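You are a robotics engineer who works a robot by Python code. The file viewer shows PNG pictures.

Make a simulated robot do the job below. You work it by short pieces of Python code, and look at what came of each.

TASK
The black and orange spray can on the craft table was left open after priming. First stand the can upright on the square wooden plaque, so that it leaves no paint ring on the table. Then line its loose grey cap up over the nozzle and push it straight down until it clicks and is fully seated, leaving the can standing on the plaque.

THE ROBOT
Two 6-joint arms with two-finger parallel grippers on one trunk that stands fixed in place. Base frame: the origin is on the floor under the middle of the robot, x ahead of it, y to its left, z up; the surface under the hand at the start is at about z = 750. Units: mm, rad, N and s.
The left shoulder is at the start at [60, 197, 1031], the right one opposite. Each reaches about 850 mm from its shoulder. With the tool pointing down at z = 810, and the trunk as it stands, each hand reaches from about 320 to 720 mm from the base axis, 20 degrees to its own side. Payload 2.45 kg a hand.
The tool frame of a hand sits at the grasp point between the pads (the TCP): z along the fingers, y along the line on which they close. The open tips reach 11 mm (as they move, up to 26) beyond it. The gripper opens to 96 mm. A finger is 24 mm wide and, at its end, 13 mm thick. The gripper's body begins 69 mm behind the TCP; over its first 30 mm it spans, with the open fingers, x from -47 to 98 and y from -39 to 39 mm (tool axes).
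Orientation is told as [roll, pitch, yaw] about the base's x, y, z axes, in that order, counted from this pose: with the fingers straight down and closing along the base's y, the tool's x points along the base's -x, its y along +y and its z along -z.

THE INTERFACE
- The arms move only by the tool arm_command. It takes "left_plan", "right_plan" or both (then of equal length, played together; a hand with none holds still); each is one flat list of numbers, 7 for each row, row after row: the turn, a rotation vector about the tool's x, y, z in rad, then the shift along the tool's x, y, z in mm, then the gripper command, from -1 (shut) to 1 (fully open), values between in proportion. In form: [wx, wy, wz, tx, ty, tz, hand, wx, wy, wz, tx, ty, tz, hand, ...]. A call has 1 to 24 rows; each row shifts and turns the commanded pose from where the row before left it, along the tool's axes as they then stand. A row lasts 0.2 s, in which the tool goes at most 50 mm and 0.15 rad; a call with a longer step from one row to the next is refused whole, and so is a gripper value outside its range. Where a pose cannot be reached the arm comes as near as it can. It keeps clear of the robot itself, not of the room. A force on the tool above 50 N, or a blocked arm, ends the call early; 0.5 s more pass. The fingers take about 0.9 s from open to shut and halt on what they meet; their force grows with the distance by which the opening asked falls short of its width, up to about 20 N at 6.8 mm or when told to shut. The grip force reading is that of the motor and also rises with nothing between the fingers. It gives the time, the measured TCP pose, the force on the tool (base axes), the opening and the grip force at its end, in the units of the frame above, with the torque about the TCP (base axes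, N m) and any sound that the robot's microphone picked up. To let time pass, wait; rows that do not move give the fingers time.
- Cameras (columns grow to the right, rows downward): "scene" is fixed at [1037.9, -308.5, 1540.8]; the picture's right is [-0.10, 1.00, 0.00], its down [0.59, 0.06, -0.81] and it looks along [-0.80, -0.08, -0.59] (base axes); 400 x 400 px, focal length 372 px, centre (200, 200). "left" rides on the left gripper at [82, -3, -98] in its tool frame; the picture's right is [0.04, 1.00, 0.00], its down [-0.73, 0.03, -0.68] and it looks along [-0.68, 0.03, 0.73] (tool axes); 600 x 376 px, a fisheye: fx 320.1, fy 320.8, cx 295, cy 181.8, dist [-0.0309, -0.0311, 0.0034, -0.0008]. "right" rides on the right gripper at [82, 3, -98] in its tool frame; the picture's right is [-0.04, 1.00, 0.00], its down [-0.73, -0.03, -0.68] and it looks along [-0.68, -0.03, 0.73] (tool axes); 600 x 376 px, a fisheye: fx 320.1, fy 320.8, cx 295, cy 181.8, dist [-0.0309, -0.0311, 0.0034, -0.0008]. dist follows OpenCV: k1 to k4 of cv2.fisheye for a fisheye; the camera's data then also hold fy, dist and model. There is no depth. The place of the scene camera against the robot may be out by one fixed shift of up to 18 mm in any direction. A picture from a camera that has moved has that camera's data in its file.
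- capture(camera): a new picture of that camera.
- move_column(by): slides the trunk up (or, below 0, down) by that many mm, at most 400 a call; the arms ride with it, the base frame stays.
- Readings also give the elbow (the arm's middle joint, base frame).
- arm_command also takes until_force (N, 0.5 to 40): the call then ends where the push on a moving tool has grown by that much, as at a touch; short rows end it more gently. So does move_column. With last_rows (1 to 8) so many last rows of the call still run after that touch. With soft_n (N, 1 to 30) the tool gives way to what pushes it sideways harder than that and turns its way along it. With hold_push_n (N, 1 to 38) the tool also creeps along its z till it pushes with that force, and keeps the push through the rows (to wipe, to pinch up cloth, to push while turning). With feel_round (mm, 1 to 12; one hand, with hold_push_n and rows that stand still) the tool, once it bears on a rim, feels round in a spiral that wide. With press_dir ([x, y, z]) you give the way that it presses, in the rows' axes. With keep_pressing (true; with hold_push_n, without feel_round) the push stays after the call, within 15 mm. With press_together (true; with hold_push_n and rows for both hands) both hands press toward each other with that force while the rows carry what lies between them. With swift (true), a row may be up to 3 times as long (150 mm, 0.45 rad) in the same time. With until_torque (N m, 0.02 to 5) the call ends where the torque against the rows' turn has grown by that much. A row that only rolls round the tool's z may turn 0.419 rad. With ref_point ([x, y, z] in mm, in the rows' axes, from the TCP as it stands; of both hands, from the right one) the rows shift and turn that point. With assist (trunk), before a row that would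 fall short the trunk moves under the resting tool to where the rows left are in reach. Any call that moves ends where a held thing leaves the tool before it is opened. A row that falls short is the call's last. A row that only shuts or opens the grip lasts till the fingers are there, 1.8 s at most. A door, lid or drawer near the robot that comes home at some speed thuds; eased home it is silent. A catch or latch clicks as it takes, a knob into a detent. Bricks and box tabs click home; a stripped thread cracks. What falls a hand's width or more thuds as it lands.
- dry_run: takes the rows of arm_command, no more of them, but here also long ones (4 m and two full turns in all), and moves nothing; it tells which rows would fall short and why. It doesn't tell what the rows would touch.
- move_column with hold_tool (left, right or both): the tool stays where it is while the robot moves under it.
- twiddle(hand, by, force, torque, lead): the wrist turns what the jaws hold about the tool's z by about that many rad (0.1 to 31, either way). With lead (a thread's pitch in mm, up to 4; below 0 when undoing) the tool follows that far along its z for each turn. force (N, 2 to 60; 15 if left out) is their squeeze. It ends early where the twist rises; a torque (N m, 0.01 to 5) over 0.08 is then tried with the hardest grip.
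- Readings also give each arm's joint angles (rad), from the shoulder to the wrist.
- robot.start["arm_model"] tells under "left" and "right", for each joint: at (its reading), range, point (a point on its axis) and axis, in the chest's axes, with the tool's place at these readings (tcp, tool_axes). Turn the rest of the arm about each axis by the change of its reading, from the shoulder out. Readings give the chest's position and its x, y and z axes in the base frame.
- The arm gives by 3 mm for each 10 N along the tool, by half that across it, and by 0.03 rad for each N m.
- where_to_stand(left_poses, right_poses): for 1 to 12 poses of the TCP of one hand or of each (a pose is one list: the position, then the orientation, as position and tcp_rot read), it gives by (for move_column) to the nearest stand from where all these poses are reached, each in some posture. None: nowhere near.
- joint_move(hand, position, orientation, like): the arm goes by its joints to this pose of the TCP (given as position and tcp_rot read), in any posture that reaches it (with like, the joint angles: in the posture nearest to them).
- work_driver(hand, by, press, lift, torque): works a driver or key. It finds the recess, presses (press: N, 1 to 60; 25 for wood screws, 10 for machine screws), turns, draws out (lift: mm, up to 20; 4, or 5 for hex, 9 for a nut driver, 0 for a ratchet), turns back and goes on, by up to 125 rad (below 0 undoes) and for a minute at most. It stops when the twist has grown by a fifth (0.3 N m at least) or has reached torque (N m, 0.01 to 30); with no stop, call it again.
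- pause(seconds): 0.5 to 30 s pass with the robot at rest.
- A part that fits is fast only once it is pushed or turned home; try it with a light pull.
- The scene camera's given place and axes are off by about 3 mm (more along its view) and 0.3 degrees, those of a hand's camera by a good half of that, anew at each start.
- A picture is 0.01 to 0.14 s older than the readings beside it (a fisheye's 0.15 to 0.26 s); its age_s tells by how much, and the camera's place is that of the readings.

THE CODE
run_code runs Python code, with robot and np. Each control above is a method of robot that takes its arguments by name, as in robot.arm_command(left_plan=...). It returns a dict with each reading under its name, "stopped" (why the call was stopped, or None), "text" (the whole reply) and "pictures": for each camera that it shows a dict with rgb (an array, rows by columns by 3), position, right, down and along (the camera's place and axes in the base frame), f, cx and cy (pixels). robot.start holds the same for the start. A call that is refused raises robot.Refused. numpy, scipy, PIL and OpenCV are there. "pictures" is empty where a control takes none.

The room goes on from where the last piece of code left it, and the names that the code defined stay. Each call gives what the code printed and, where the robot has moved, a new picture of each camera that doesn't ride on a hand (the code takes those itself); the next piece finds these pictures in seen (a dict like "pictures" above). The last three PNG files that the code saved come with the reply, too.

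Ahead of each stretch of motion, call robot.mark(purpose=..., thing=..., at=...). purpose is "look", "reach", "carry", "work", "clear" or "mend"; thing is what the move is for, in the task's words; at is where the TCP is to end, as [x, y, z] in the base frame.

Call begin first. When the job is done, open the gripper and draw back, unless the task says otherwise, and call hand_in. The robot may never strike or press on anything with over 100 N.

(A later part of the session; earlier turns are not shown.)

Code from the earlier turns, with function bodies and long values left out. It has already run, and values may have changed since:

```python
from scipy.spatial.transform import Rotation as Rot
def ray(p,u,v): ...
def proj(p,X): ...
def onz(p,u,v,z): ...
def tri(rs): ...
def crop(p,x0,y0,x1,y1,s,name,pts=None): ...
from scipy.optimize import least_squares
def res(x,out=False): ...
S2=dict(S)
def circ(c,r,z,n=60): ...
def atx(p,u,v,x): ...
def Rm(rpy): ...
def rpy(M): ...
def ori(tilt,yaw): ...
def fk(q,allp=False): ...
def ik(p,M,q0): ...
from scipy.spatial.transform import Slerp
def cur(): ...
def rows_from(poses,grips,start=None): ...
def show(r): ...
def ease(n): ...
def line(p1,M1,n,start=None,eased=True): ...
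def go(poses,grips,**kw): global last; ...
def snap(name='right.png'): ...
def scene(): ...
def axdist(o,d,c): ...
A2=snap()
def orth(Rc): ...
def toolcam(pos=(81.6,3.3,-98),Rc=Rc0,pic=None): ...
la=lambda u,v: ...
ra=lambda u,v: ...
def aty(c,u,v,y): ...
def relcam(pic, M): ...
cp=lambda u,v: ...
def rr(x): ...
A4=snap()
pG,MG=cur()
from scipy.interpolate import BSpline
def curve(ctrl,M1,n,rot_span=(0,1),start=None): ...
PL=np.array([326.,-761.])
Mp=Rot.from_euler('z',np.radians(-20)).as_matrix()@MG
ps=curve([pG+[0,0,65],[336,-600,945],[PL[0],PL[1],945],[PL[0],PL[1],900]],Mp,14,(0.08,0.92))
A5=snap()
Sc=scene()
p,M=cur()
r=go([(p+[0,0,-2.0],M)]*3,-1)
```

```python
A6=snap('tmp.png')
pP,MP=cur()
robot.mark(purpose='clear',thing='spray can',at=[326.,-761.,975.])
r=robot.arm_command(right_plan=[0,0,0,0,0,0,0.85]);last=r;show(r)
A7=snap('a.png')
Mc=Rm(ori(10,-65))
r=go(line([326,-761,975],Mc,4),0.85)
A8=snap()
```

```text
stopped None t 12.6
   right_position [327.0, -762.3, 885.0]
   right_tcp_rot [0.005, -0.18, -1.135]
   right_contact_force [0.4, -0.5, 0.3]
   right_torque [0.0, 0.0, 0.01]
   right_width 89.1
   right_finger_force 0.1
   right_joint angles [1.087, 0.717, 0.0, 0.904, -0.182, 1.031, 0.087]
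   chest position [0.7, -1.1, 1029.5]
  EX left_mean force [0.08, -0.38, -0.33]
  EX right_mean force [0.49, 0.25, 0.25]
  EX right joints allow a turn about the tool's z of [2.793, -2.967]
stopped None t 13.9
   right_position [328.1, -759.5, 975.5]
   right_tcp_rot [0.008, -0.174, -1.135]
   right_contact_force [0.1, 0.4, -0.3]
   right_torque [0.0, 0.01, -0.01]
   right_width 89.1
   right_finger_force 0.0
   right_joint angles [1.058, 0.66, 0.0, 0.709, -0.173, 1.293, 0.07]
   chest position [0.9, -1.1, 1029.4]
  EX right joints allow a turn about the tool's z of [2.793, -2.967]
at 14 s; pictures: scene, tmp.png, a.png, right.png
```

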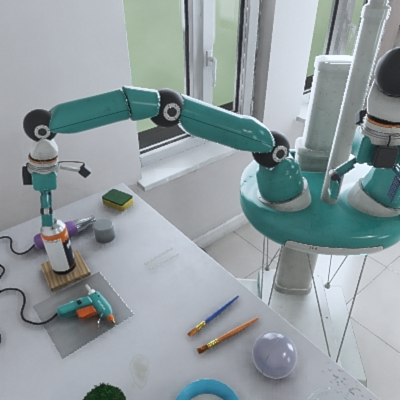

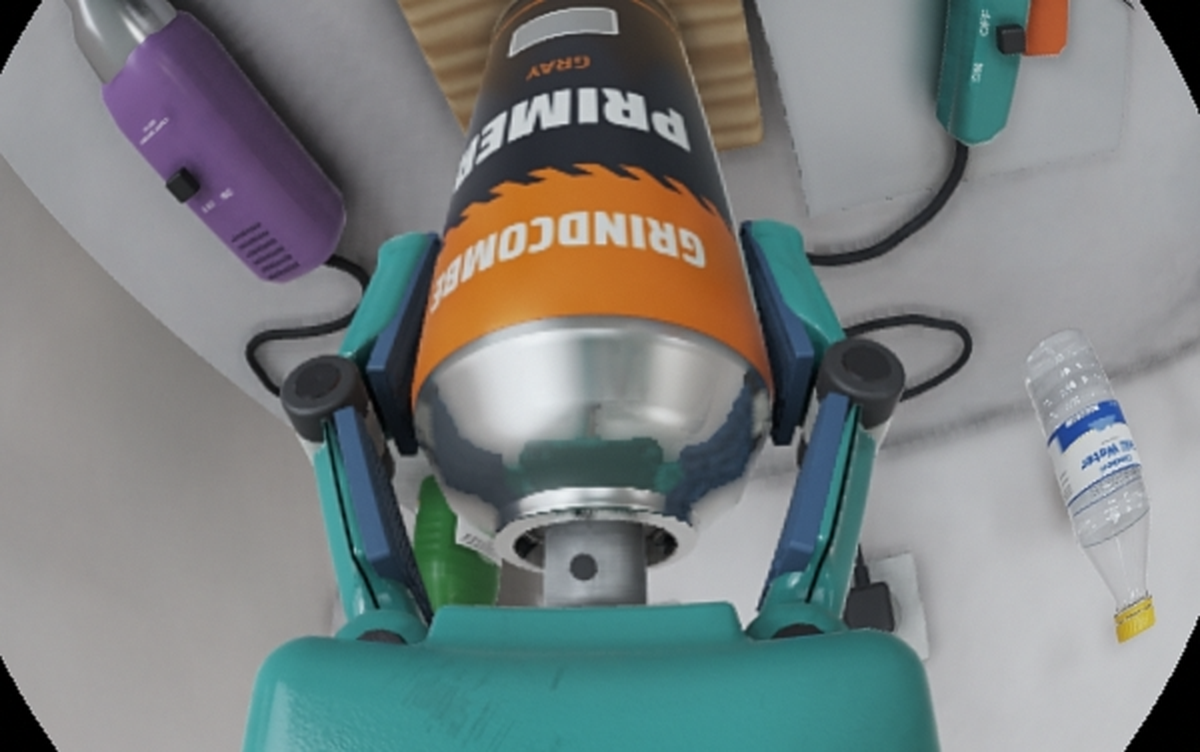

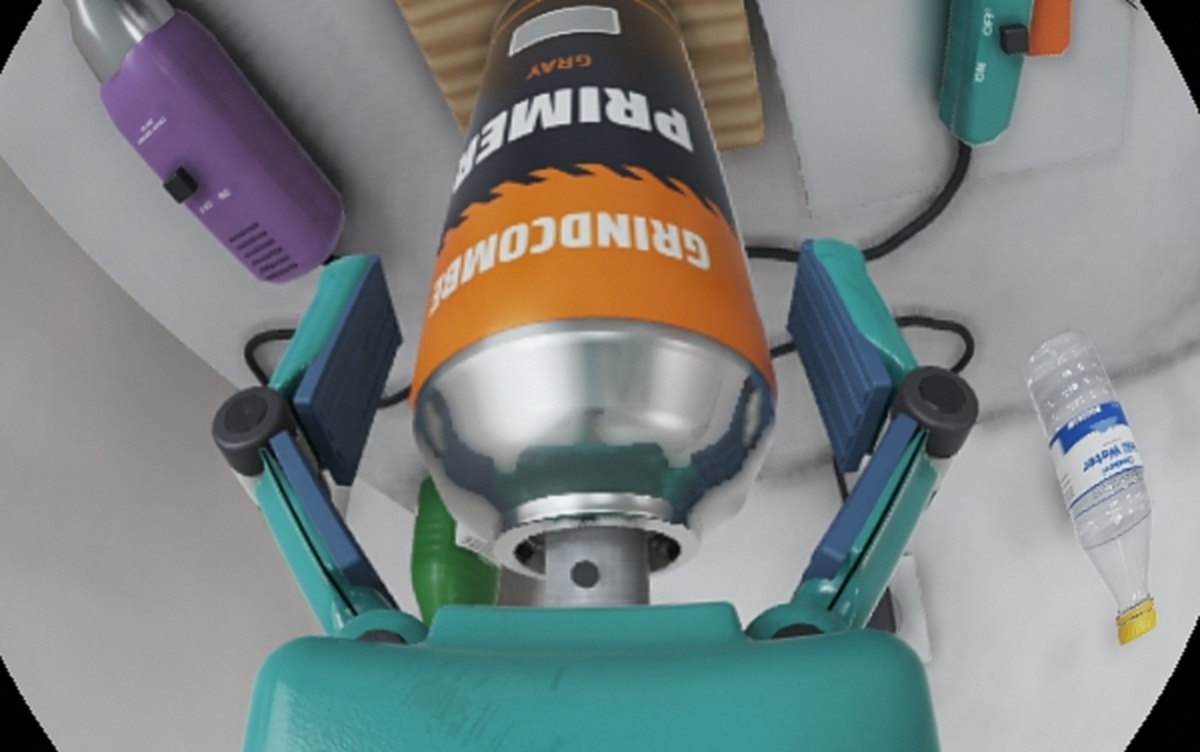

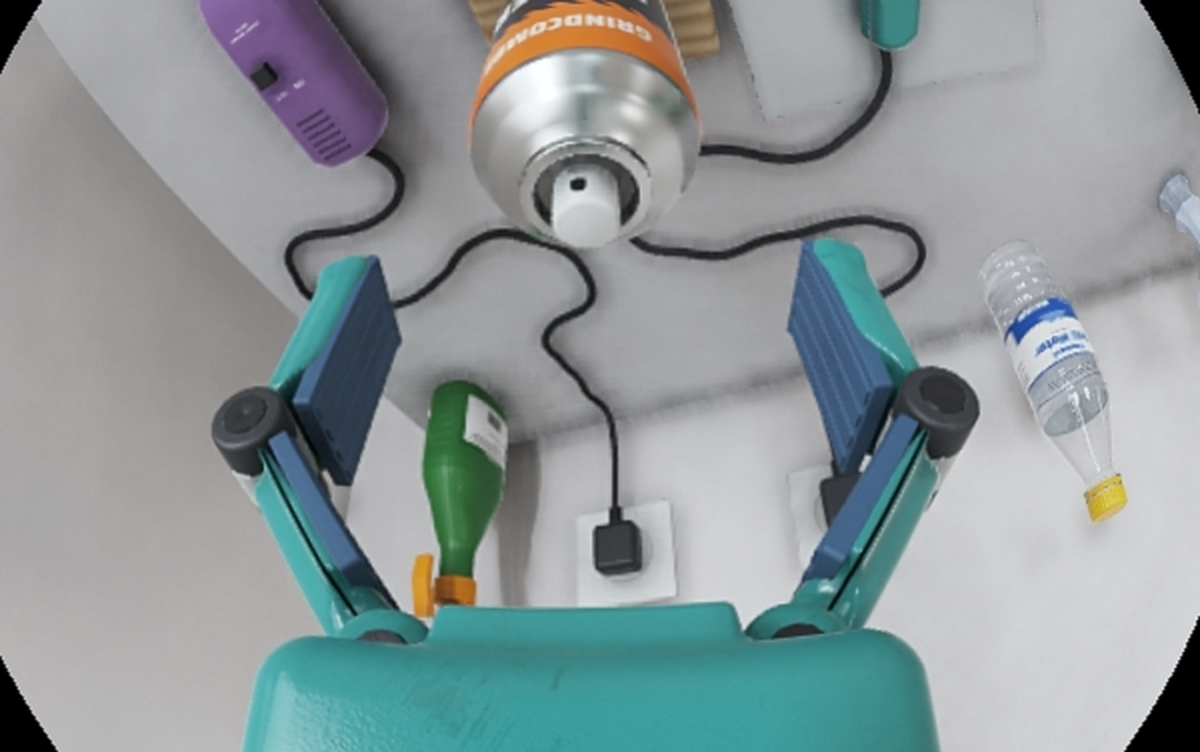

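```python
Sd=scene()
def frus_sd(o,d,c,z0,z1,r0,r1):
    zs=np.linspace(z0,z1,60);rs=np.linspace(r0,r1,60)
    X=o[None,:]+d[None,:]*((zs-o[2])/d[2])[:,None]
    return (np.linalg.norm(X[:,:2]-c,axis=1)-rs).min()
o1=[(10+u/9,50+v/9) for u,v in [(420,125),(480,108),(560,122),(640,190),(692,300),(685,400),(600,530),(520,640),(430,686),(300,640),(215,510),(210,410),(300,270)]]
o2=[(20+u/8,180+v/8) for u,v in [(586,370),(620,322),(690,307),(738,330),(752,390),(761,450),(730,490),(670,506),(615,485),(597,430)]]
def rr2(x):
    return [frus_sd(*ray(A2,*s),x[:2],749.5,x[2],x[3],x[4]) for s in o1]+[frus_sd(*ray(S2,*s),x[:2],749.5,x[2],x[3],x[4])*.5 for s in o2]
f=least_squares(rr2,[170,-692,800,32,30]);print(f.x,f.fun)
CAP=f.x
print('gun tip',tri([ray(A2,10+140/9,50+462/9),ray(S2,20+600/8,180+305/8)]))
crop(Sd,20,180,140,310,8,'a.png',np.r_[proj(Sd,circ(CAP,CAP[3],749.5,40)),proj(Sd,circ(CAP,CAP[4],CAP[2],40))]-.5)
crop(A8,220,0,370,140,7,'b.png')
crop(A7,195,130,400,310,5,'c.png')
```

```text
[ 170.901 -694.817  799.292   33.095   30.975] [ 0.302  0.     0.573 -0.164 -0.466  0.018  0.879  0.279 -0.327  1.192
  0.06   0.497  0.712 -0.578 -1.499 -1.468 -0.768 -0.965 -0.91   0.459
  0.397 -0.961 -0.815]
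gun tip (array([ 111.945, -744.995,  772.558]), [np.float64(1.0556806638512608), np.float64(1.0556806638510063)])
at 14 s; pictures: a.png, b.png, c.png
```

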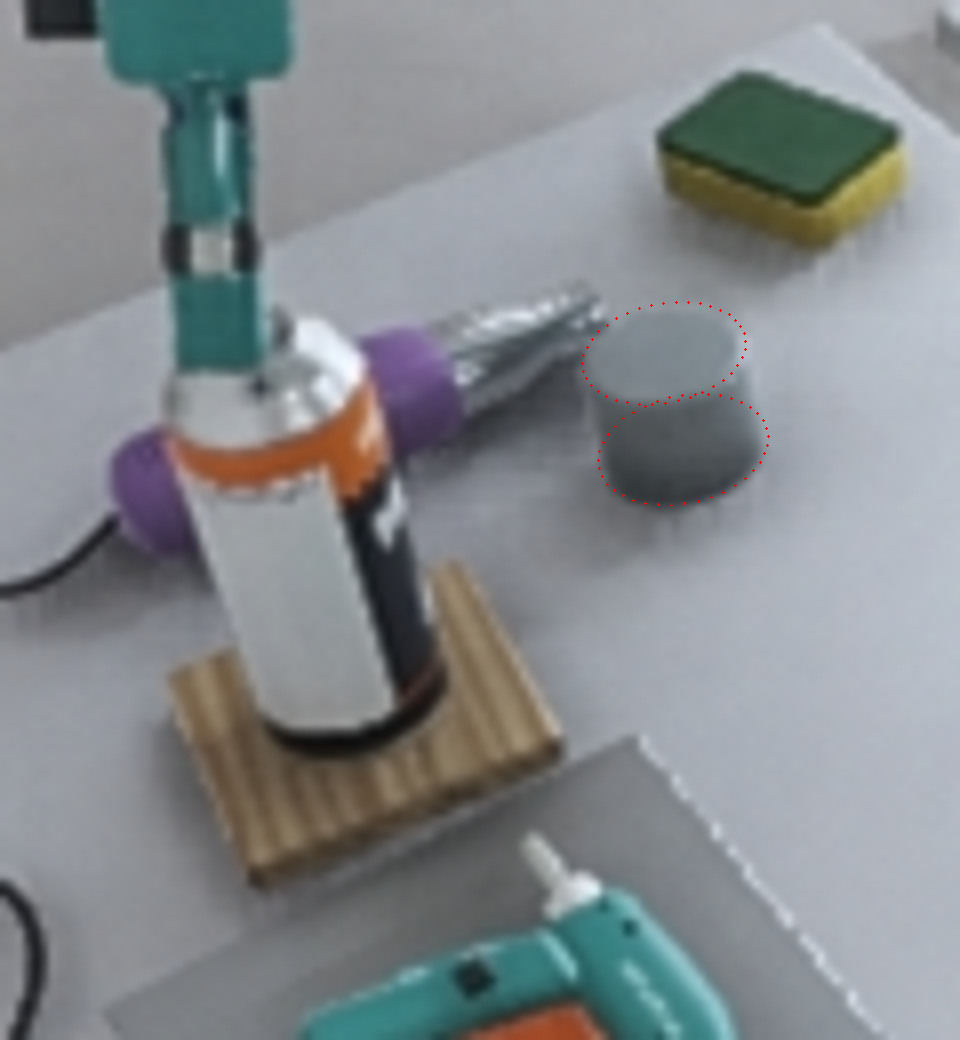

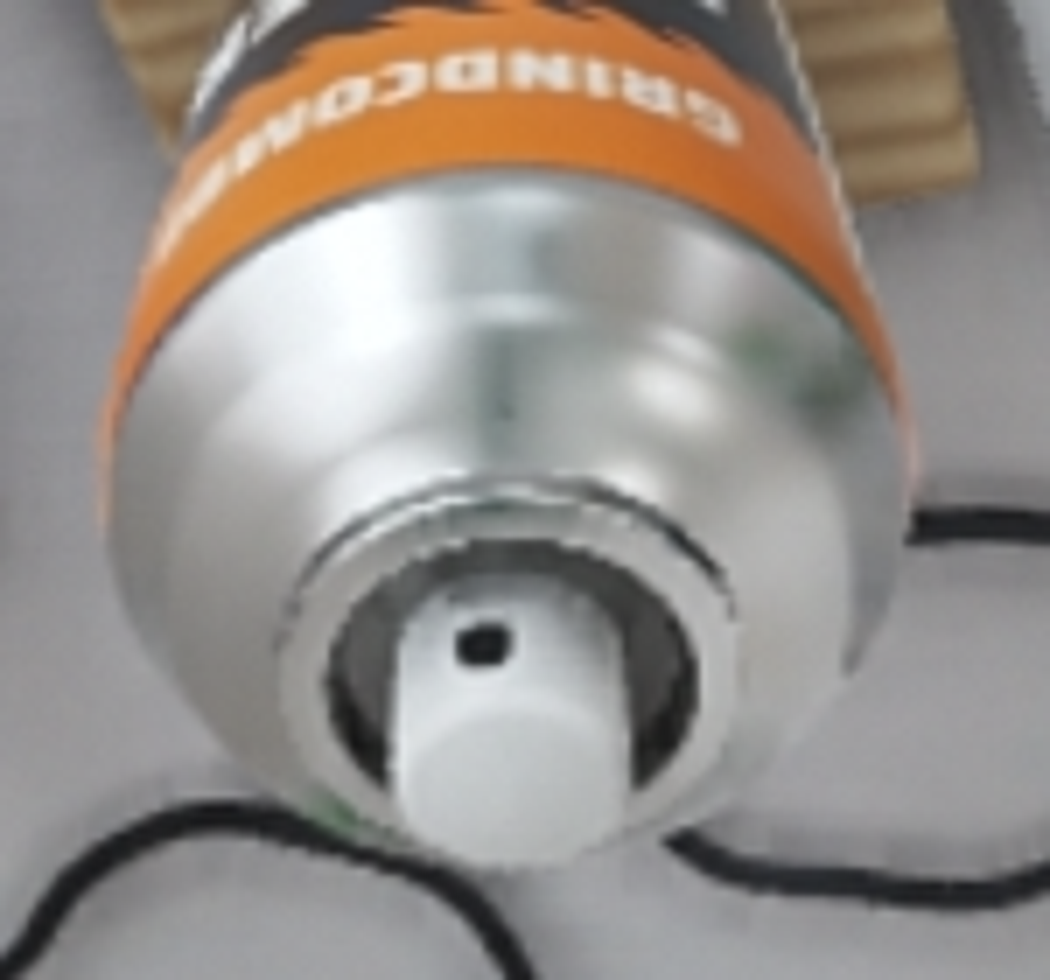

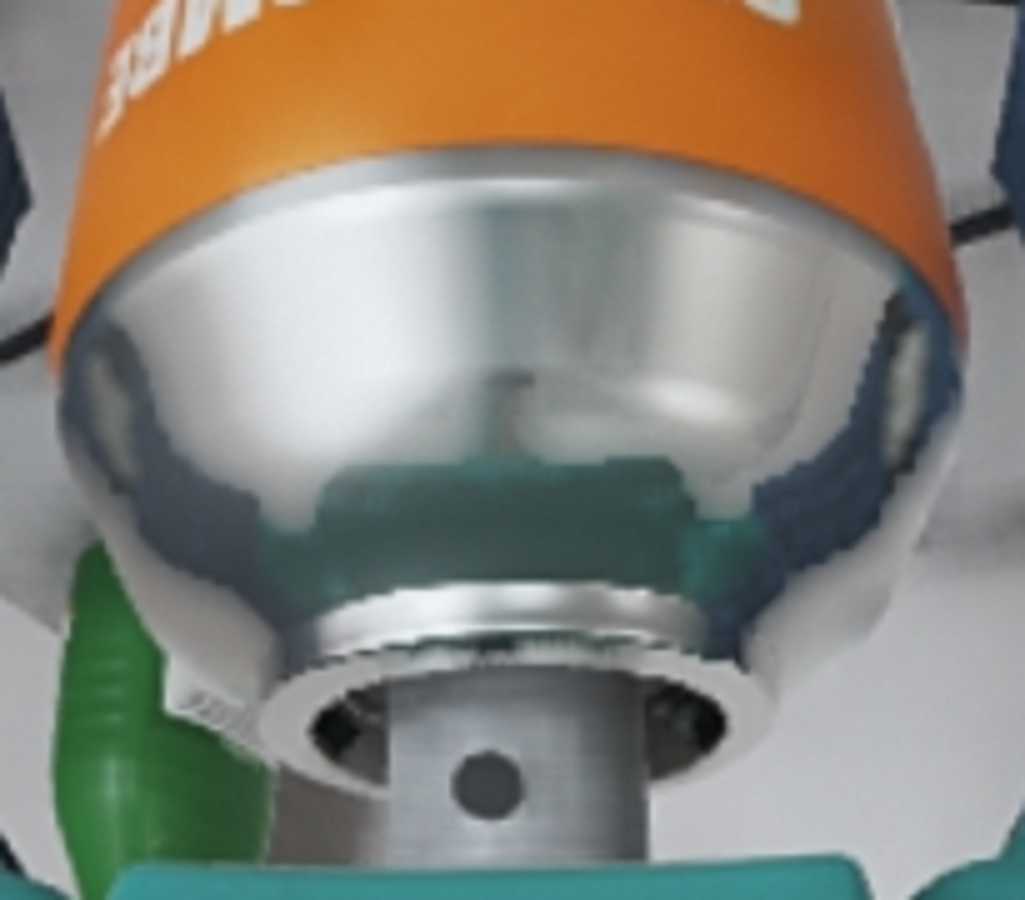

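```python
Mk=Rm(ori(10,-80))
K=np.array([171,-694.5,782.])
pre=K-60*Mk[:,2]
ps=curve([[250,-722,978],[pre[0],pre[1]+3,975],pre],Mk,9,(0.05,0.9))
for p,M in ps: print(p)
print(robot.dry_run(right_plan=rows_from(ps,[0.85]*len(ps)))['text'])
robot.mark(purpose='reach',thing='grey cap',at=list(map(float,K)))
r=go(ps,0.85)
B1=snap()
crop(B1,215,20,375,200,6,'a.png',np.r_[proj(B1,circ(CAP,CAP[3],749.5,40)),proj(B1,circ(CAP,CAP[4],CAP[2],40))]-.5)
```

```text
[ 314.606 -753.003  975.853]
[ 291.642 -741.878  975.791]
[ 262.033 -727.456  973.309]
[ 229.31 -711.51  964.4 ]
[ 199.618 -697.198  943.921]
[ 180.543 -688.339  913.102]
[ 172.129 -684.818  881.423]
[ 169.55  -684.085  856.063]
[ 169.191 -684.239  841.088]
every row is in reach
stopped None t 16.2
   right_position [165.1, -684.3, 841.0]
   right_tcp_rot [-0.009, -0.177, -1.396]
   right_contact_force [-0.4, 0.4, -1.7]
   right_torque [0.01, -0.03, -0.01]
   right_width 89.1
   right_finger_force 0.1
   right_joint angles [1.333, 0.391, 0.0, 1.712, -0.19, 0.529, 0.199]
   chest position [0.7, -1.0, 1029.5]
  EX right joints allow a turn about the tool's z of [2.793, -3.142]
at 16 s; pictures: scene, right.png, a.png
```

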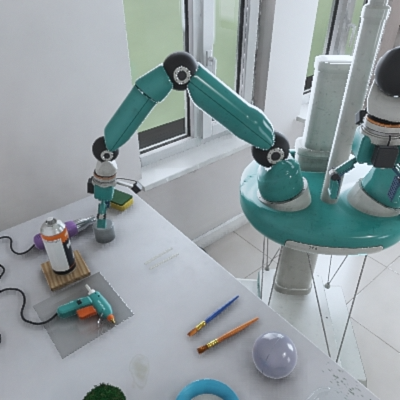

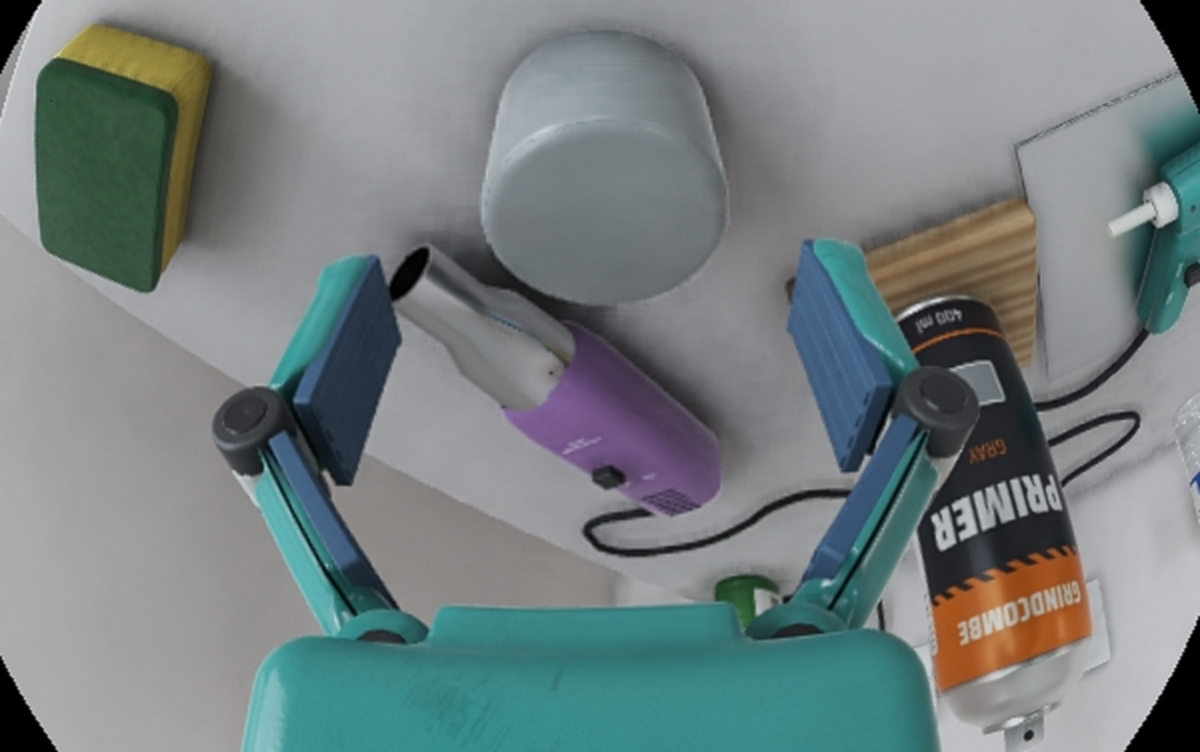

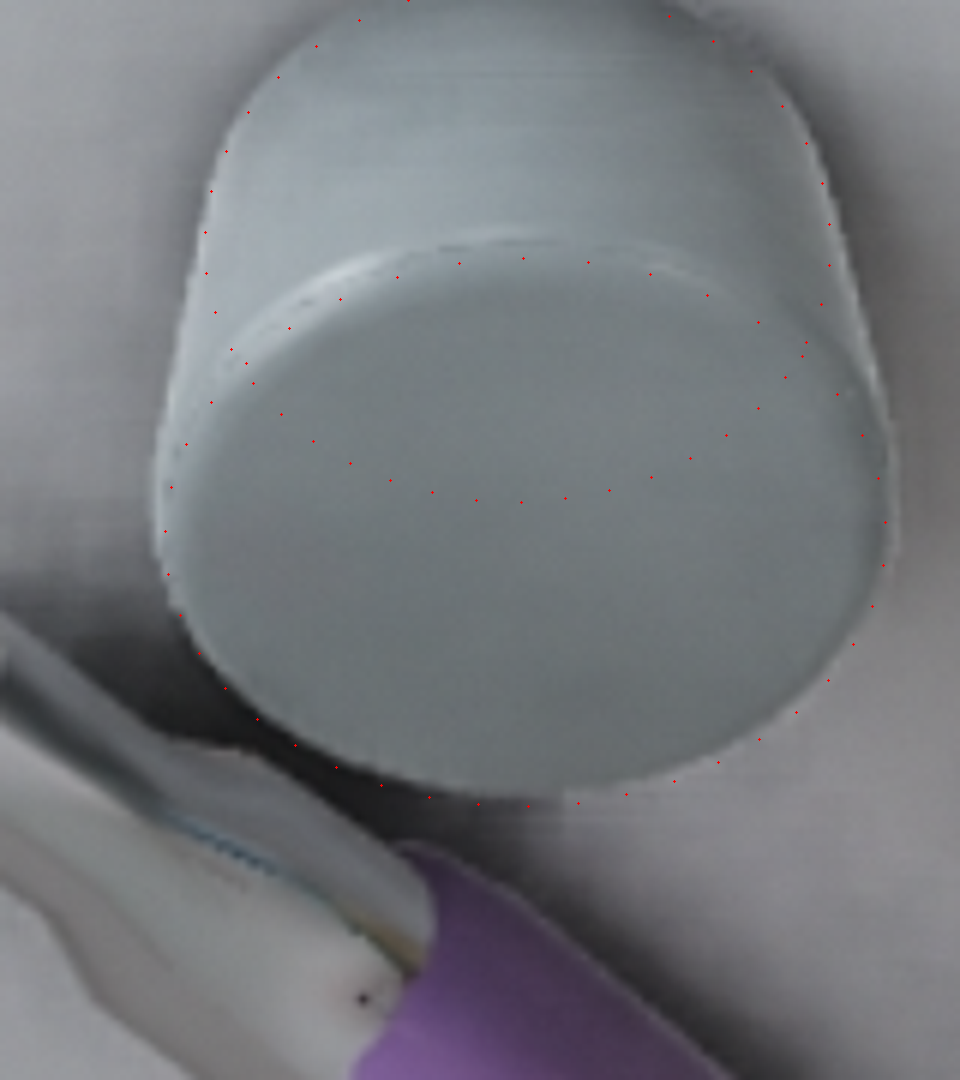

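```python
def cap_sd(o,d,c,z0,h,r,fil=2.5,tilt=(0,0)):
    a=np.linspace(0,np.pi/2,10)
    zs=np.r_[np.linspace(0,h-fil,100),h-fil+fil*np.sin(a)];rs=np.r_[np.full(100,r),r-fil+fil*np.cos(a)]
    Q=Rot.from_rotvec([tilt[0],tilt[1],0]).as_matrix()
    o=Q.T@(o-np.r_[c,z0]);d=Q.T@d
    X=o[None,:]+d[None,:]*((zs-o[2])/d[2])[:,None]
    return (np.linalg.norm(X[:,:2],axis=1)-rs).min()
p,M=cur();Cb=relcam(B1,M)
ob=[(215+u/6,20+v/6) for u,v in [(360,3),(290,55),(225,140),(195,260),(170,380),(152,500),(175,605),(260,715),(400,780),(540,797),(680,772),(800,698),(880,595),(900,490),(880,370),(845,235),(805,120),(745,45)]]+[(600/2,30/2)]
f=least_squares(lambda x:[cap_sd(*ray(Cb,*s),x[:2],749.5-p[2],x[2],x[3]) for s in ob],[5,-10,50,33]);print(f.x,f.fun)
capfit=f.x
print(p[:2]+f.x[:2])
crop(B1,230,0,375,160,6,'a.png',proj(Cb,circ(f.x,f.x[3],749.5-p[2]))-.5)
```

```text
[ 4.556 -6.804 50.104 31.988] [ 0.136 -0.157  0.282  0.135 -0.037 -0.298 -0.33   0.221  0.061  0.246
  0.304 -0.53  -0.414 -0.415  0.108  0.417  0.317  0.284 -0.33 ]
[ 169.656 -691.104]
at 16 s; pictures: a.png
```

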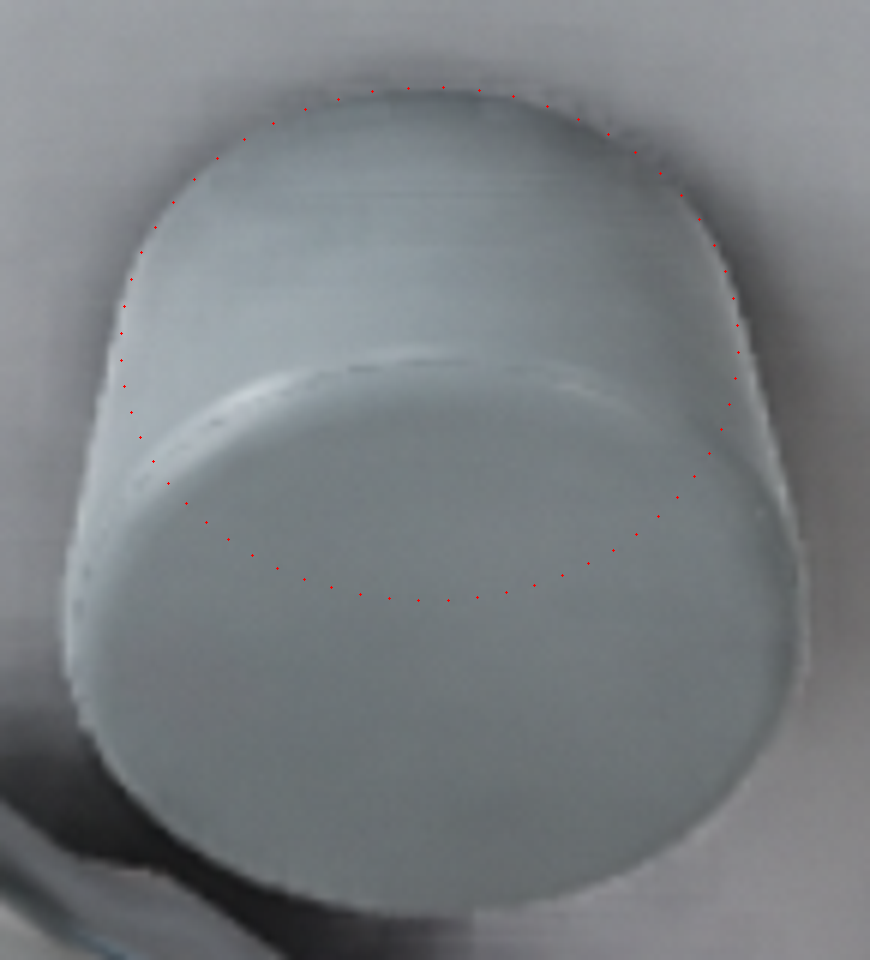

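```python
p,M=cur()
K=np.array([p[0]+4.7,p[1]-8.0,784.5])
r=go(line(K,Mk,4),[0.85,0.85,0.85,0.72])
B2=snap()
```

```text
stopped None t 17.5
   right_position [171.3, -693.5, 784.3]
   right_tcp_rot [0.001, -0.175, -1.396]
   right_contact_force [-0.2, -0.8, -0.3]
   right_torque [0.0, 0.05, -0.01]
   right_width 81.8
   right_finger_force 0.1
   right_joint angles [1.337, 0.532, 0.0, 1.669, -0.206, 0.435, 0.22]
   chest position [0.7, -1.1, 1029.5]
  EX right joints allow a turn about the tool's z of [2.793, -3.142]
at 18 s; pictures: scene, right.png
```

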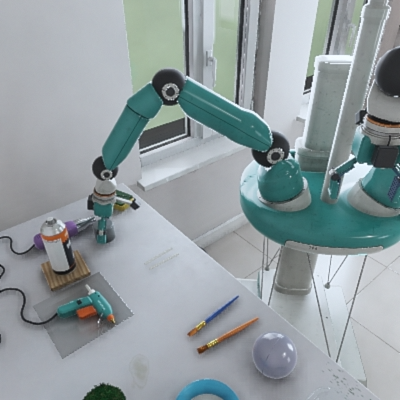

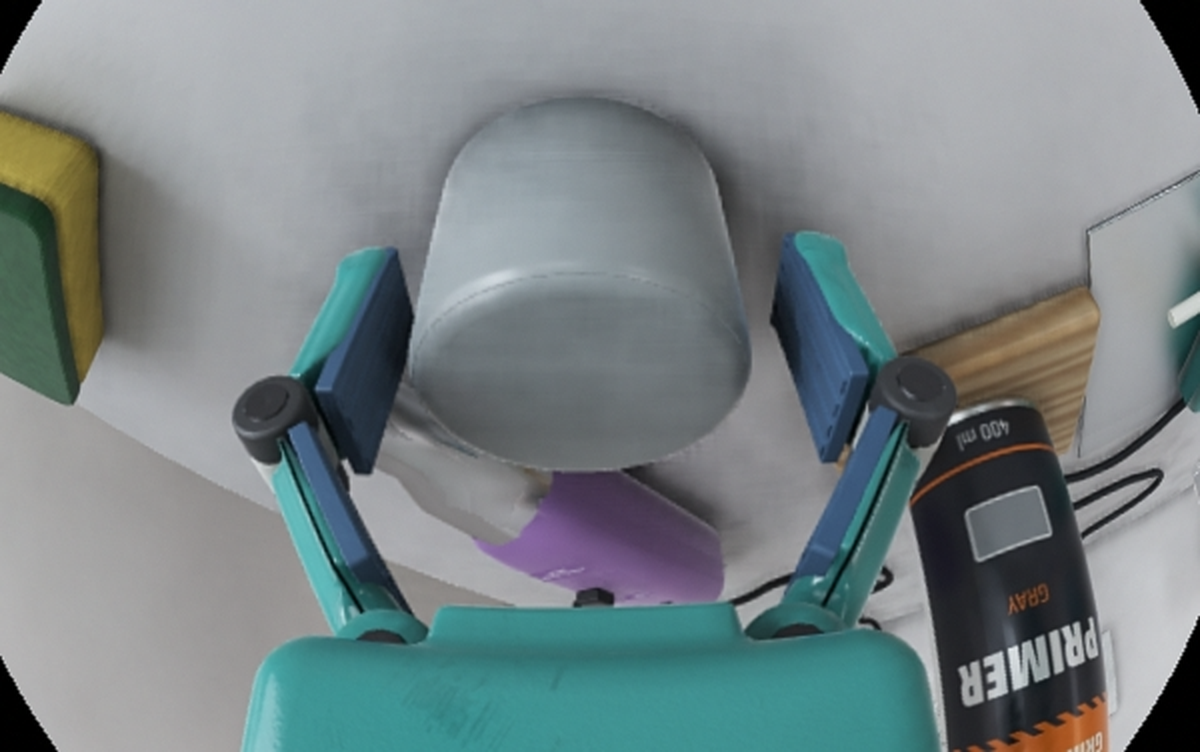

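```python
r=robot.arm_command(right_plan=[0,0,0,0,-2.2,0,0.6, 0,0,0,0,0,0,-1]);last=r;show(r)
B3=snap()
pK,MK=cur()
crop(B3,195,35,395,245,5,'a.png')
```

```text
stopped None t 18.8
   right_position [170.3, -693.9, 785.5]
   right_tcp_rot [0.004, -0.176, -1.399]
   right_contact_force [0.1, 0.1, 0.3]
   right_torque [0.01, -0.01, -0.02]
   right_width 65.2
   right_finger_force 19.4
   right_joint angles [1.344, 0.529, 0.0, 1.669, -0.188, 0.433, 0.197]
   chest position [0.7, -1.1, 1029.5]
  EX right joints allow a turn about the tool's z of [2.793, -3.142]
at 19 s; pictures: scene, right.png, a.png
```

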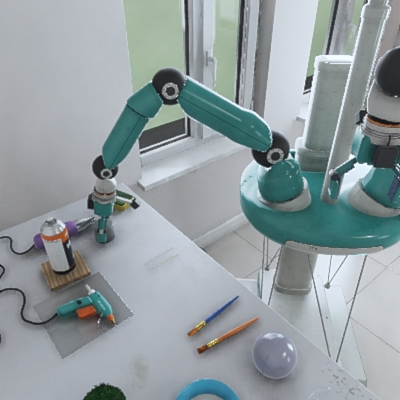

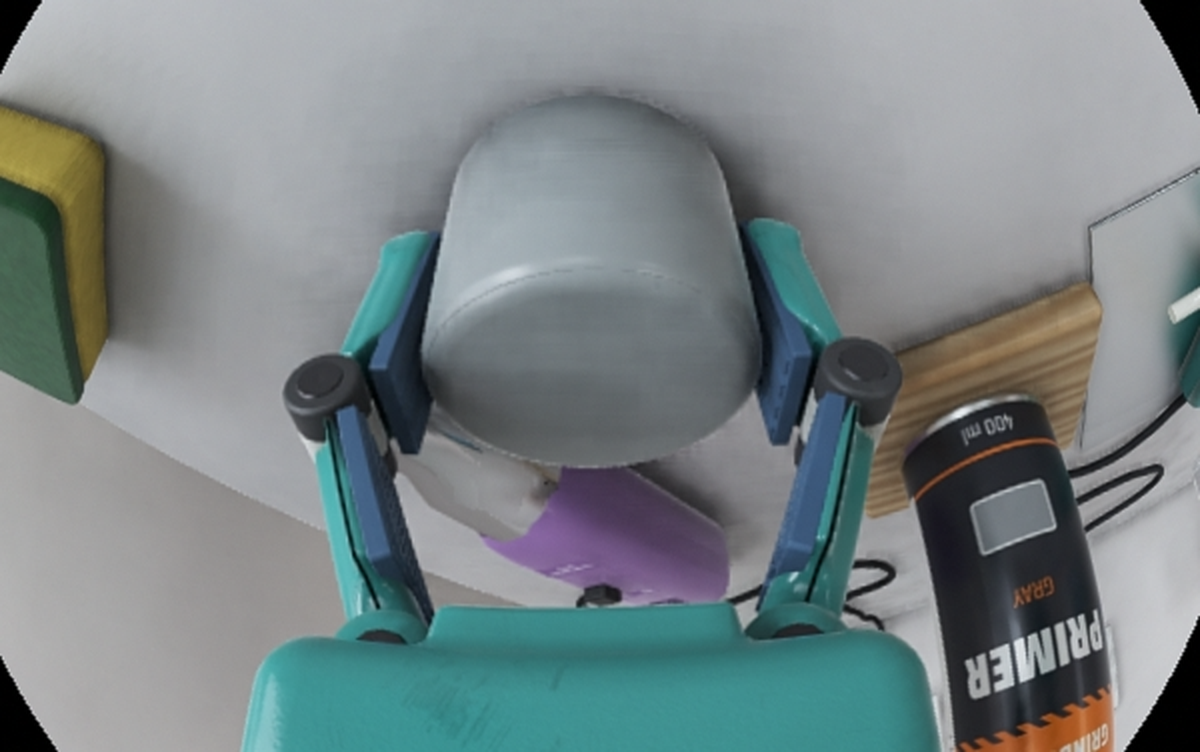

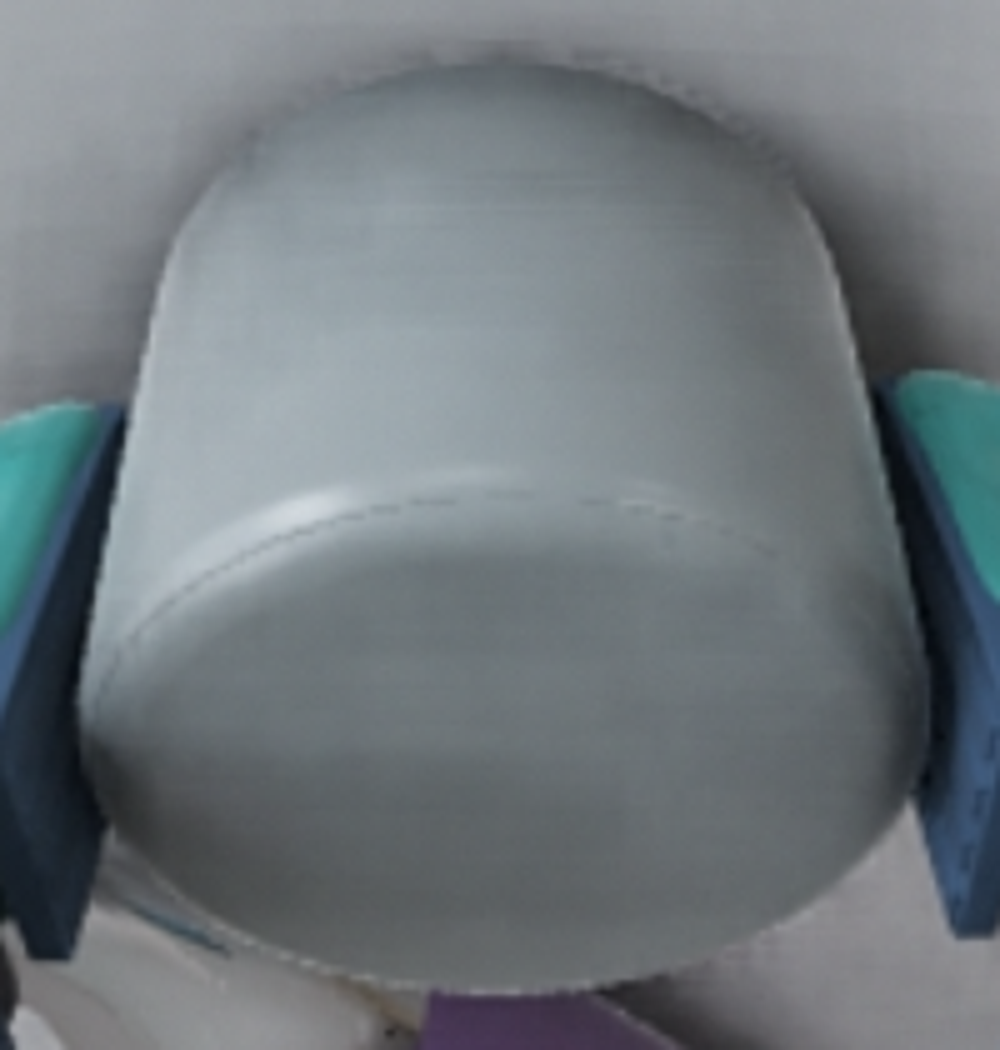

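```python
M10=Rm(ori(10,0))
Ch=relcam(B3,M10)
oc=[(195+u/5,35+v/5) for u,v in [(500,62),(400,76),(600,75),(690,112),(215,190),(175,245),(150,325),(125,420),(100,560),(78,700),(100,815),(190,910),(350,975),(510,996),(680,972),(820,905),(910,800),(931,700),(908,540),(874,380),(845,275),(800,195)]]
f=least_squares(lambda x:[cap_sd(*ray(Ch,*s),x[:2],x[2],x[3],32.6) for s in oc],[0,0,-35,50]);print('cap',f.x,f.fun)
f2=least_squares(lambda x:[cap_sd(*ray(Ch,*s),x[:2],x[2],x[3],32.6,x[4],x[5:7]) for s in oc],[0,0,-35,50,2.5,0,0]);print('cap',f2.x,f2.fun)
# can in A7 (just released) and A8
def canfit(C,sil,ring,z0):
    def rr(x):
        return [axdist(*ray(C,*s),x[:2])-32.7 for s in sil]+[np.linalg.norm(onz(C,*s,x[2])[:2]-x[:2])-x[3] for s in ring]
    f=least_squares(rr,[0,0,z0,31.5]);print('can',f.x,f.fun);return f.x
c7=lambda L:[(195+u/5,130+v/5) for u,v in L]
canfit(relcam(A7,Rm([0.005,-0.18,0])),c7([(113,10),(88,150),(58,300),(884,10),(922,140),(958,270)]),c7([(75,335),(150,245),(300,172),(520,141),(700,157),(850,222),(940,310)]),23)
c8=lambda L:[(220+u/7,v/7) for u,v in L]
canfit(relcam(A8,Rm([0.008,-0.174,0])),c8([(228,15),(172,175),(125,320),(780,15),(848,200),(895,340)]),c8([(125,410),(200,292),(340,200),(520,165),(680,195),(810,275),(885,380)]),-66)
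```

```text
cap [  0.024   0.091 -35.555  49.334] [ 0.216  0.066  0.015 -0.362 -0.245  0.176  0.277  0.432 -0.091 -0.524
 -0.317 -0.087 -0.244  0.544  0.421 -0.305 -0.895 -0.79   0.083  0.634
  0.647  0.203]
cap [ -1.111   0.341 -34.385  51.488   8.594   0.012   0.035] [ 0.354  0.168  0.103 -0.415 -0.394 -0.019  0.104  0.284 -0.208 -0.389
  0.301  0.252 -0.4    0.196  0.069 -0.126 -0.128 -0.215  0.189  0.348
  0.058 -0.176]
can [ 0.704  0.051 23.007 31.425] [ 0.234 -0.073  0.053 -0.558 -0.065  0.387 -0.062 -0.189 -0.096 -0.047
  0.302 -0.076  0.17 ]
can [  1.521  -0.517 -66.908  31.395] [-0.613  0.138  0.561 -0.396  0.072  0.208  0.025 -0.11  -0.13   0.058
  0.087  0.073 -0.003]
at 19 s; pictures: none, as the robot has not moved
```

```python
Mc=Rm([0.003,-0.1755,np.radians(-65)])
CAN=np.array([327.3,-761.8])
ps=curve([pK+[0,0,110],[215,-713,1003],[300,-750,1000],[CAN[0],CAN[1],987]],Mc,12,(0.1,0.9))
for p,M in ps: print(p,round(np.linalg.norm(p[:2]-CAN)))
d=robot.dry_run(right_plan=rows_from(ps,[-1]*len(ps)))['text'];print(d)
if d.startswith('every'):
    robot.mark(purpose='carry',thing='grey cap',at=[327.3,-761.8,987.])
    r=go(ps,-1)
    B4=snap()
    Se=scene()
    crop(Se,10,170,110,300,8,'a.png')
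    crop(B4,195,0,395,245,4,'b.png')
```

```text
[ 170.382 -693.935  798.622] 171
[ 170.898 -694.155  819.963] 170
[ 172.414 -694.803  847.842] 169
[ 175.761 -696.233  880.499] 165
[ 182.171 -698.973  915.96 ] 158
[ 193.641 -703.874  951.584] 146
[ 213.065 -712.225  982.683] 125
[ 241.691 -724.625  999.984] 93
[ 271.703 -737.68  1000.641] 61
[ 297.079 -748.707  996.94 ] 33
[ 316.041 -756.929  991.645] 12
[ 327.3 -761.8  987. ] 0
every row is in reach
stopped None t 21.7
   right_position [326.6, -760.4, 988.0]
   right_tcp_rot [0.001, -0.169, -1.131]
   right_contact_force [1.1, -1.0, -0.7]
   right_torque [0.02, 0.01, -0.01]
   right_width 65.2
   right_finger_force 19.7
   right_joint angles [1.054, 0.677, 0.0, 0.632, -0.178, 1.358, 0.059]
   chest position [0.7, -1.0, 1029.5]
  EX right joints allow a turn about the tool's z of [2.793, -2.967]
at 22 s; pictures: scene, right.png, a.png, b.png
```

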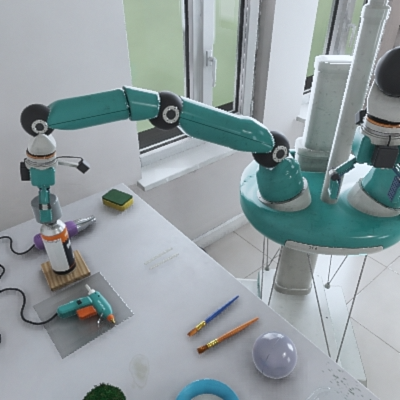

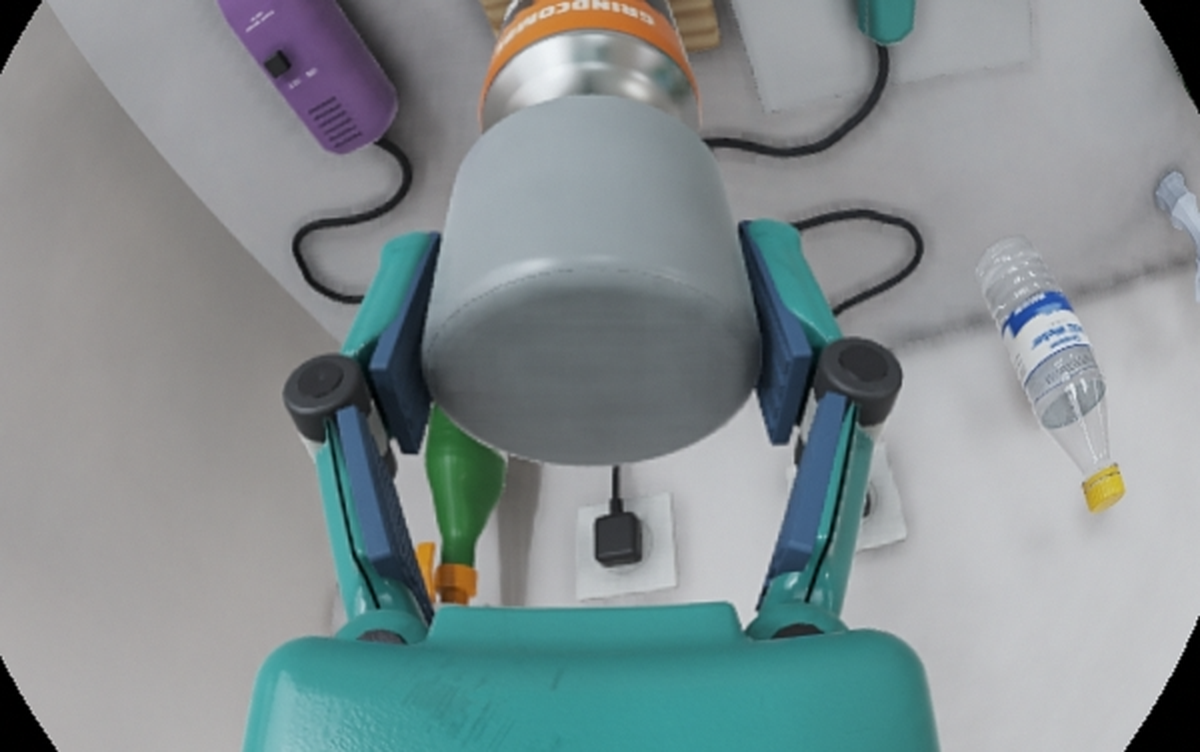

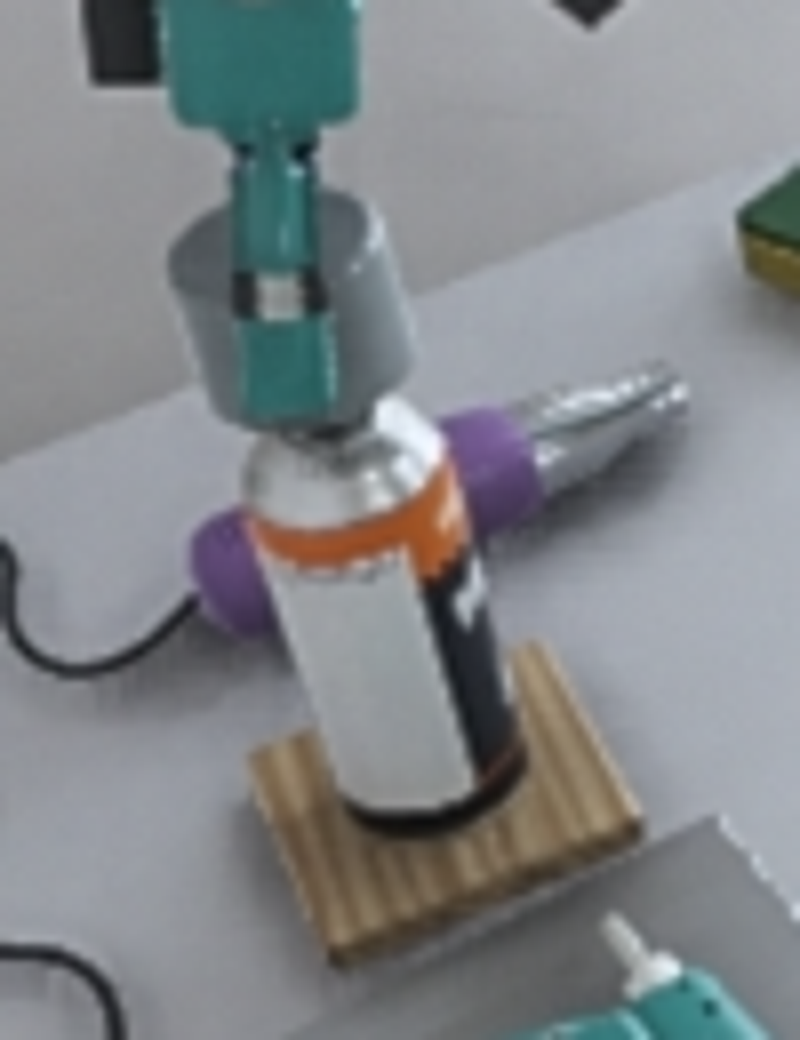

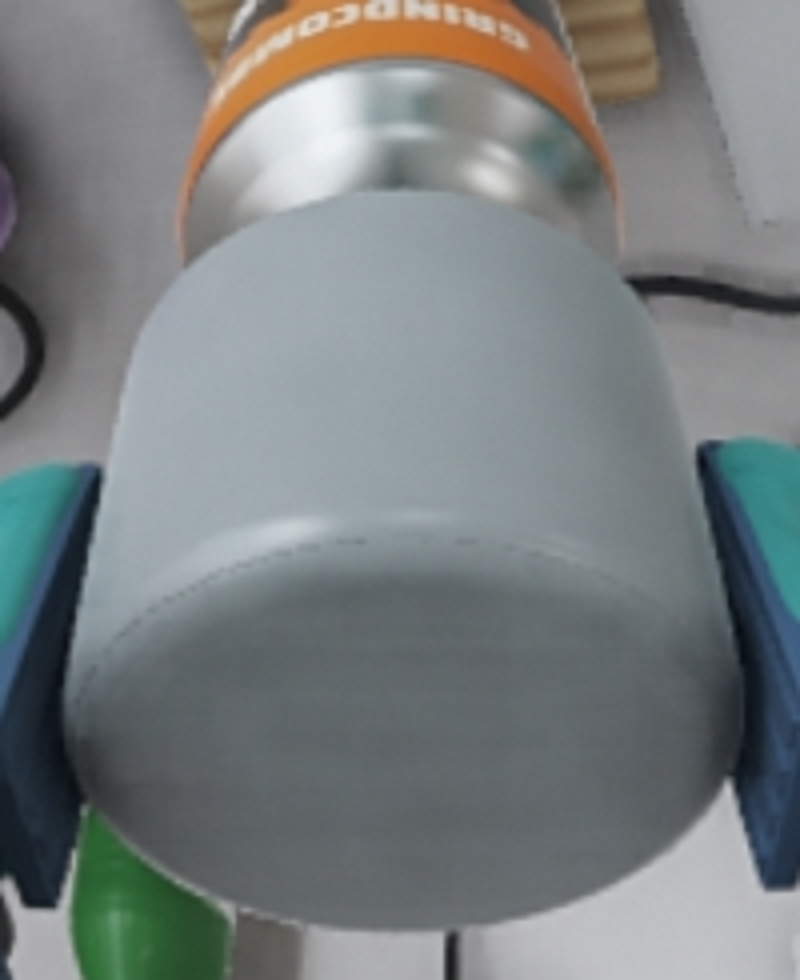

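```python
from scipy.ndimage import map_coordinates,gaussian_filter1d
def ring_pts(C,c,z,r=31.4,angs=np.arange(105,256,5)):
    im=C['rgb'].astype(float);o=im[...,0]-im[...,2];out=[]
    for a in np.radians(angs):
        rs=np.linspace(r-4,r+4,65)
        X=np.stack([c[0]+rs*np.cos(a),c[1]+rs*np.sin(a),np.full(65,z)],-1)
        uv=proj(C,X);v=map_coordinates(o,[uv[:,1]-.5,uv[:,0]-.5],order=1)
        g=gaussian_filter1d(v,3,order=1);i=g.argmax()
        if 3<i<61 and g[i]>1: out.append(uv[i])
    return np.array(out)
def ringfit(C,c,z):
    x=np.r_[c,z]
    for _ in range(2):
        e=ring_pts(C,x[:2],x[2])
        f=least_squares(lambda x:[np.linalg.norm(onz(C,*s,x[2])[:2]-x[:2])-31.4 for s in e],x,loss='soft_l1',f_scale=.2);x=f.x
    print('ring',x,len(e),np.std(f.fun));return x,e
ringfit(relcam(A4,Rm([0.006,-0.18,0])),[0,0],23)
ringfit(relcam(A7,Rm([0.005,-0.18,0])),[0,0],23)
ringfit(relcam(A8,Rm([0.008,-0.174,0])),[1,0],-67)
rp=last['right_tcp_rot'];C4=relcam(B4,Rm([rp[0],rp[1],0]))
x,e=ringfit(C4,[1,0],-79)
for z in (-78,-79,-80): print(z,least_squares(lambda c:[np.linalg.norm(onz(C4,*s,z)[:2]-c)-31.4 for s in e],[0,0]).x)
oc=[(195+u/4,v/4) for u,v in [(400,190),(320,198),(250,222),(190,265),(145,330),(120,400),(103,475),(82,590),(63,710),(85,810),(150,872),(270,918),(410,932),(540,915),(650,865),(720,785),(744,690),(722,560),(697,445),(672,365),(630,287),(570,232),(490,199)]]
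for fil in (2.5,5):
    f=least_squares(lambda x:[cap_sd(*ray(C4,*s),x[:2],x[2],x[3],32.6,fil) for s in oc],[0,0,-35,50]);print('cap',f.x,f.fun)
    f=least_squares(lambda x:[cap_sd(*ray(C4,*s),x[:2],x[2],x[3],32.6,fil,x[4:6]) for s in oc],[0,0,-35,50,0,0]);print('cap tilt',f.x,f.fun)
print(B4['right'],B4['along'],B3['right'],B3['along'],A7['right'],A7['along'])
```

```text
ring [ 0.387 -0.067 22.589] 31 0.5164174515584756
ring [-0.362  0.193 24.018] 31 0.0867948731582211
ring [  1.871  -0.716 -68.189] 31 0.08449912856710928
ring [  1.227   0.44  -80.585] 31 0.08112144621320105
-78 [0.305 0.48 ]
-79 [0.662 0.465]
-80 [1.018 0.45 ]
cap [  0.294  -0.142 -37.117  50.443] [-0.293 -0.094  0.139  0.05  -0.232  0.194  0.053 -0.438 -0.754  0.404
  0.782  0.055 -0.284  0.087 -0.197 -0.974 -0.454  0.257  0.739  0.443
  0.048  0.266  0.074]
cap tilt [ -0.103  -0.132 -37.118  50.669   0.001   0.027] [-0.216 -0.038  0.136 -0.034 -0.374  0.125  0.099 -0.245 -0.556  0.189
  0.593  0.12  -0.062  0.158 -0.404 -1.167 -0.226  0.416  0.753  0.331
 -0.071  0.231  0.119]
cap [  0.016  -0.135 -36.555  51.176] [-0.27  -0.078  0.139  0.023 -0.302  0.097 -0.043 -0.532 -0.662  0.742
  0.95  -0.061 -0.527 -0.028 -0.022 -0.627 -0.417  0.164  0.645  0.35
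  0.005  0.258  0.088]
cap tilt [ -0.629  -0.111 -36.647  51.594   0.001   0.045] [-0.142  0.015  0.133 -0.116 -0.531 -0.009  0.036 -0.217 -0.391  0.42
  0.657  0.04  -0.161  0.072 -0.352 -0.906 -0.082  0.442  0.671  0.159
 -0.197  0.198  0.162]
[0.921 0.389 0.009] [ 0.313 -0.728 -0.61 ] [0.991 0.135 0.012] [ 0.115 -0.788 -0.605] [0.922 0.387 0.012] [ 0.316 -0.735 -0.599]
at 22 s; pictures: none, as the robot has not moved
```

```python
Y=Rot.from_euler('z',np.radians(-65)).as_matrix()
p,M=cur()
robot.mark(purpose='work',thing='grey cap',at=[327.3,-761.5,944.])
Mc=Rm([0.003,-0.1755,np.radians(-65)])
r=go(line(p+Y@[0.7,0.5,-32],Mc,4,eased=False),-1,until_force=4)
B5=snap()
rp=last['right_tcp_rot'];C5=relcam(B5,Rm([rp[0],rp[1],0]))
x,e=ringfit(C5,[0,0],908.5-last['right_position'][2])
crop(B5,215,0,375,130,6,'b.png',e-.5)
```

```text
stopped None t 23.3
   right_position [325.8, -761.9, 954.3]
   right_tcp_rot [0.009, -0.18, -1.133]
   right_contact_force [-0.3, 0.1, 0.0]
   right_torque [0.01, 0.0, -0.01]
   right_width 65.2
   right_finger_force 20.3
   right_joint angles [1.066, 0.663, 0.0, 0.77, -0.173, 1.22, 0.07]
   chest position [0.9, -1.2, 1029.5]
  EX right joints allow a turn about the tool's z of [2.793, -2.967]
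ring [  0.137   0.427 -48.558] 31 0.17286165069579063
at 23 s; pictures: scene, right.png, b.png
```

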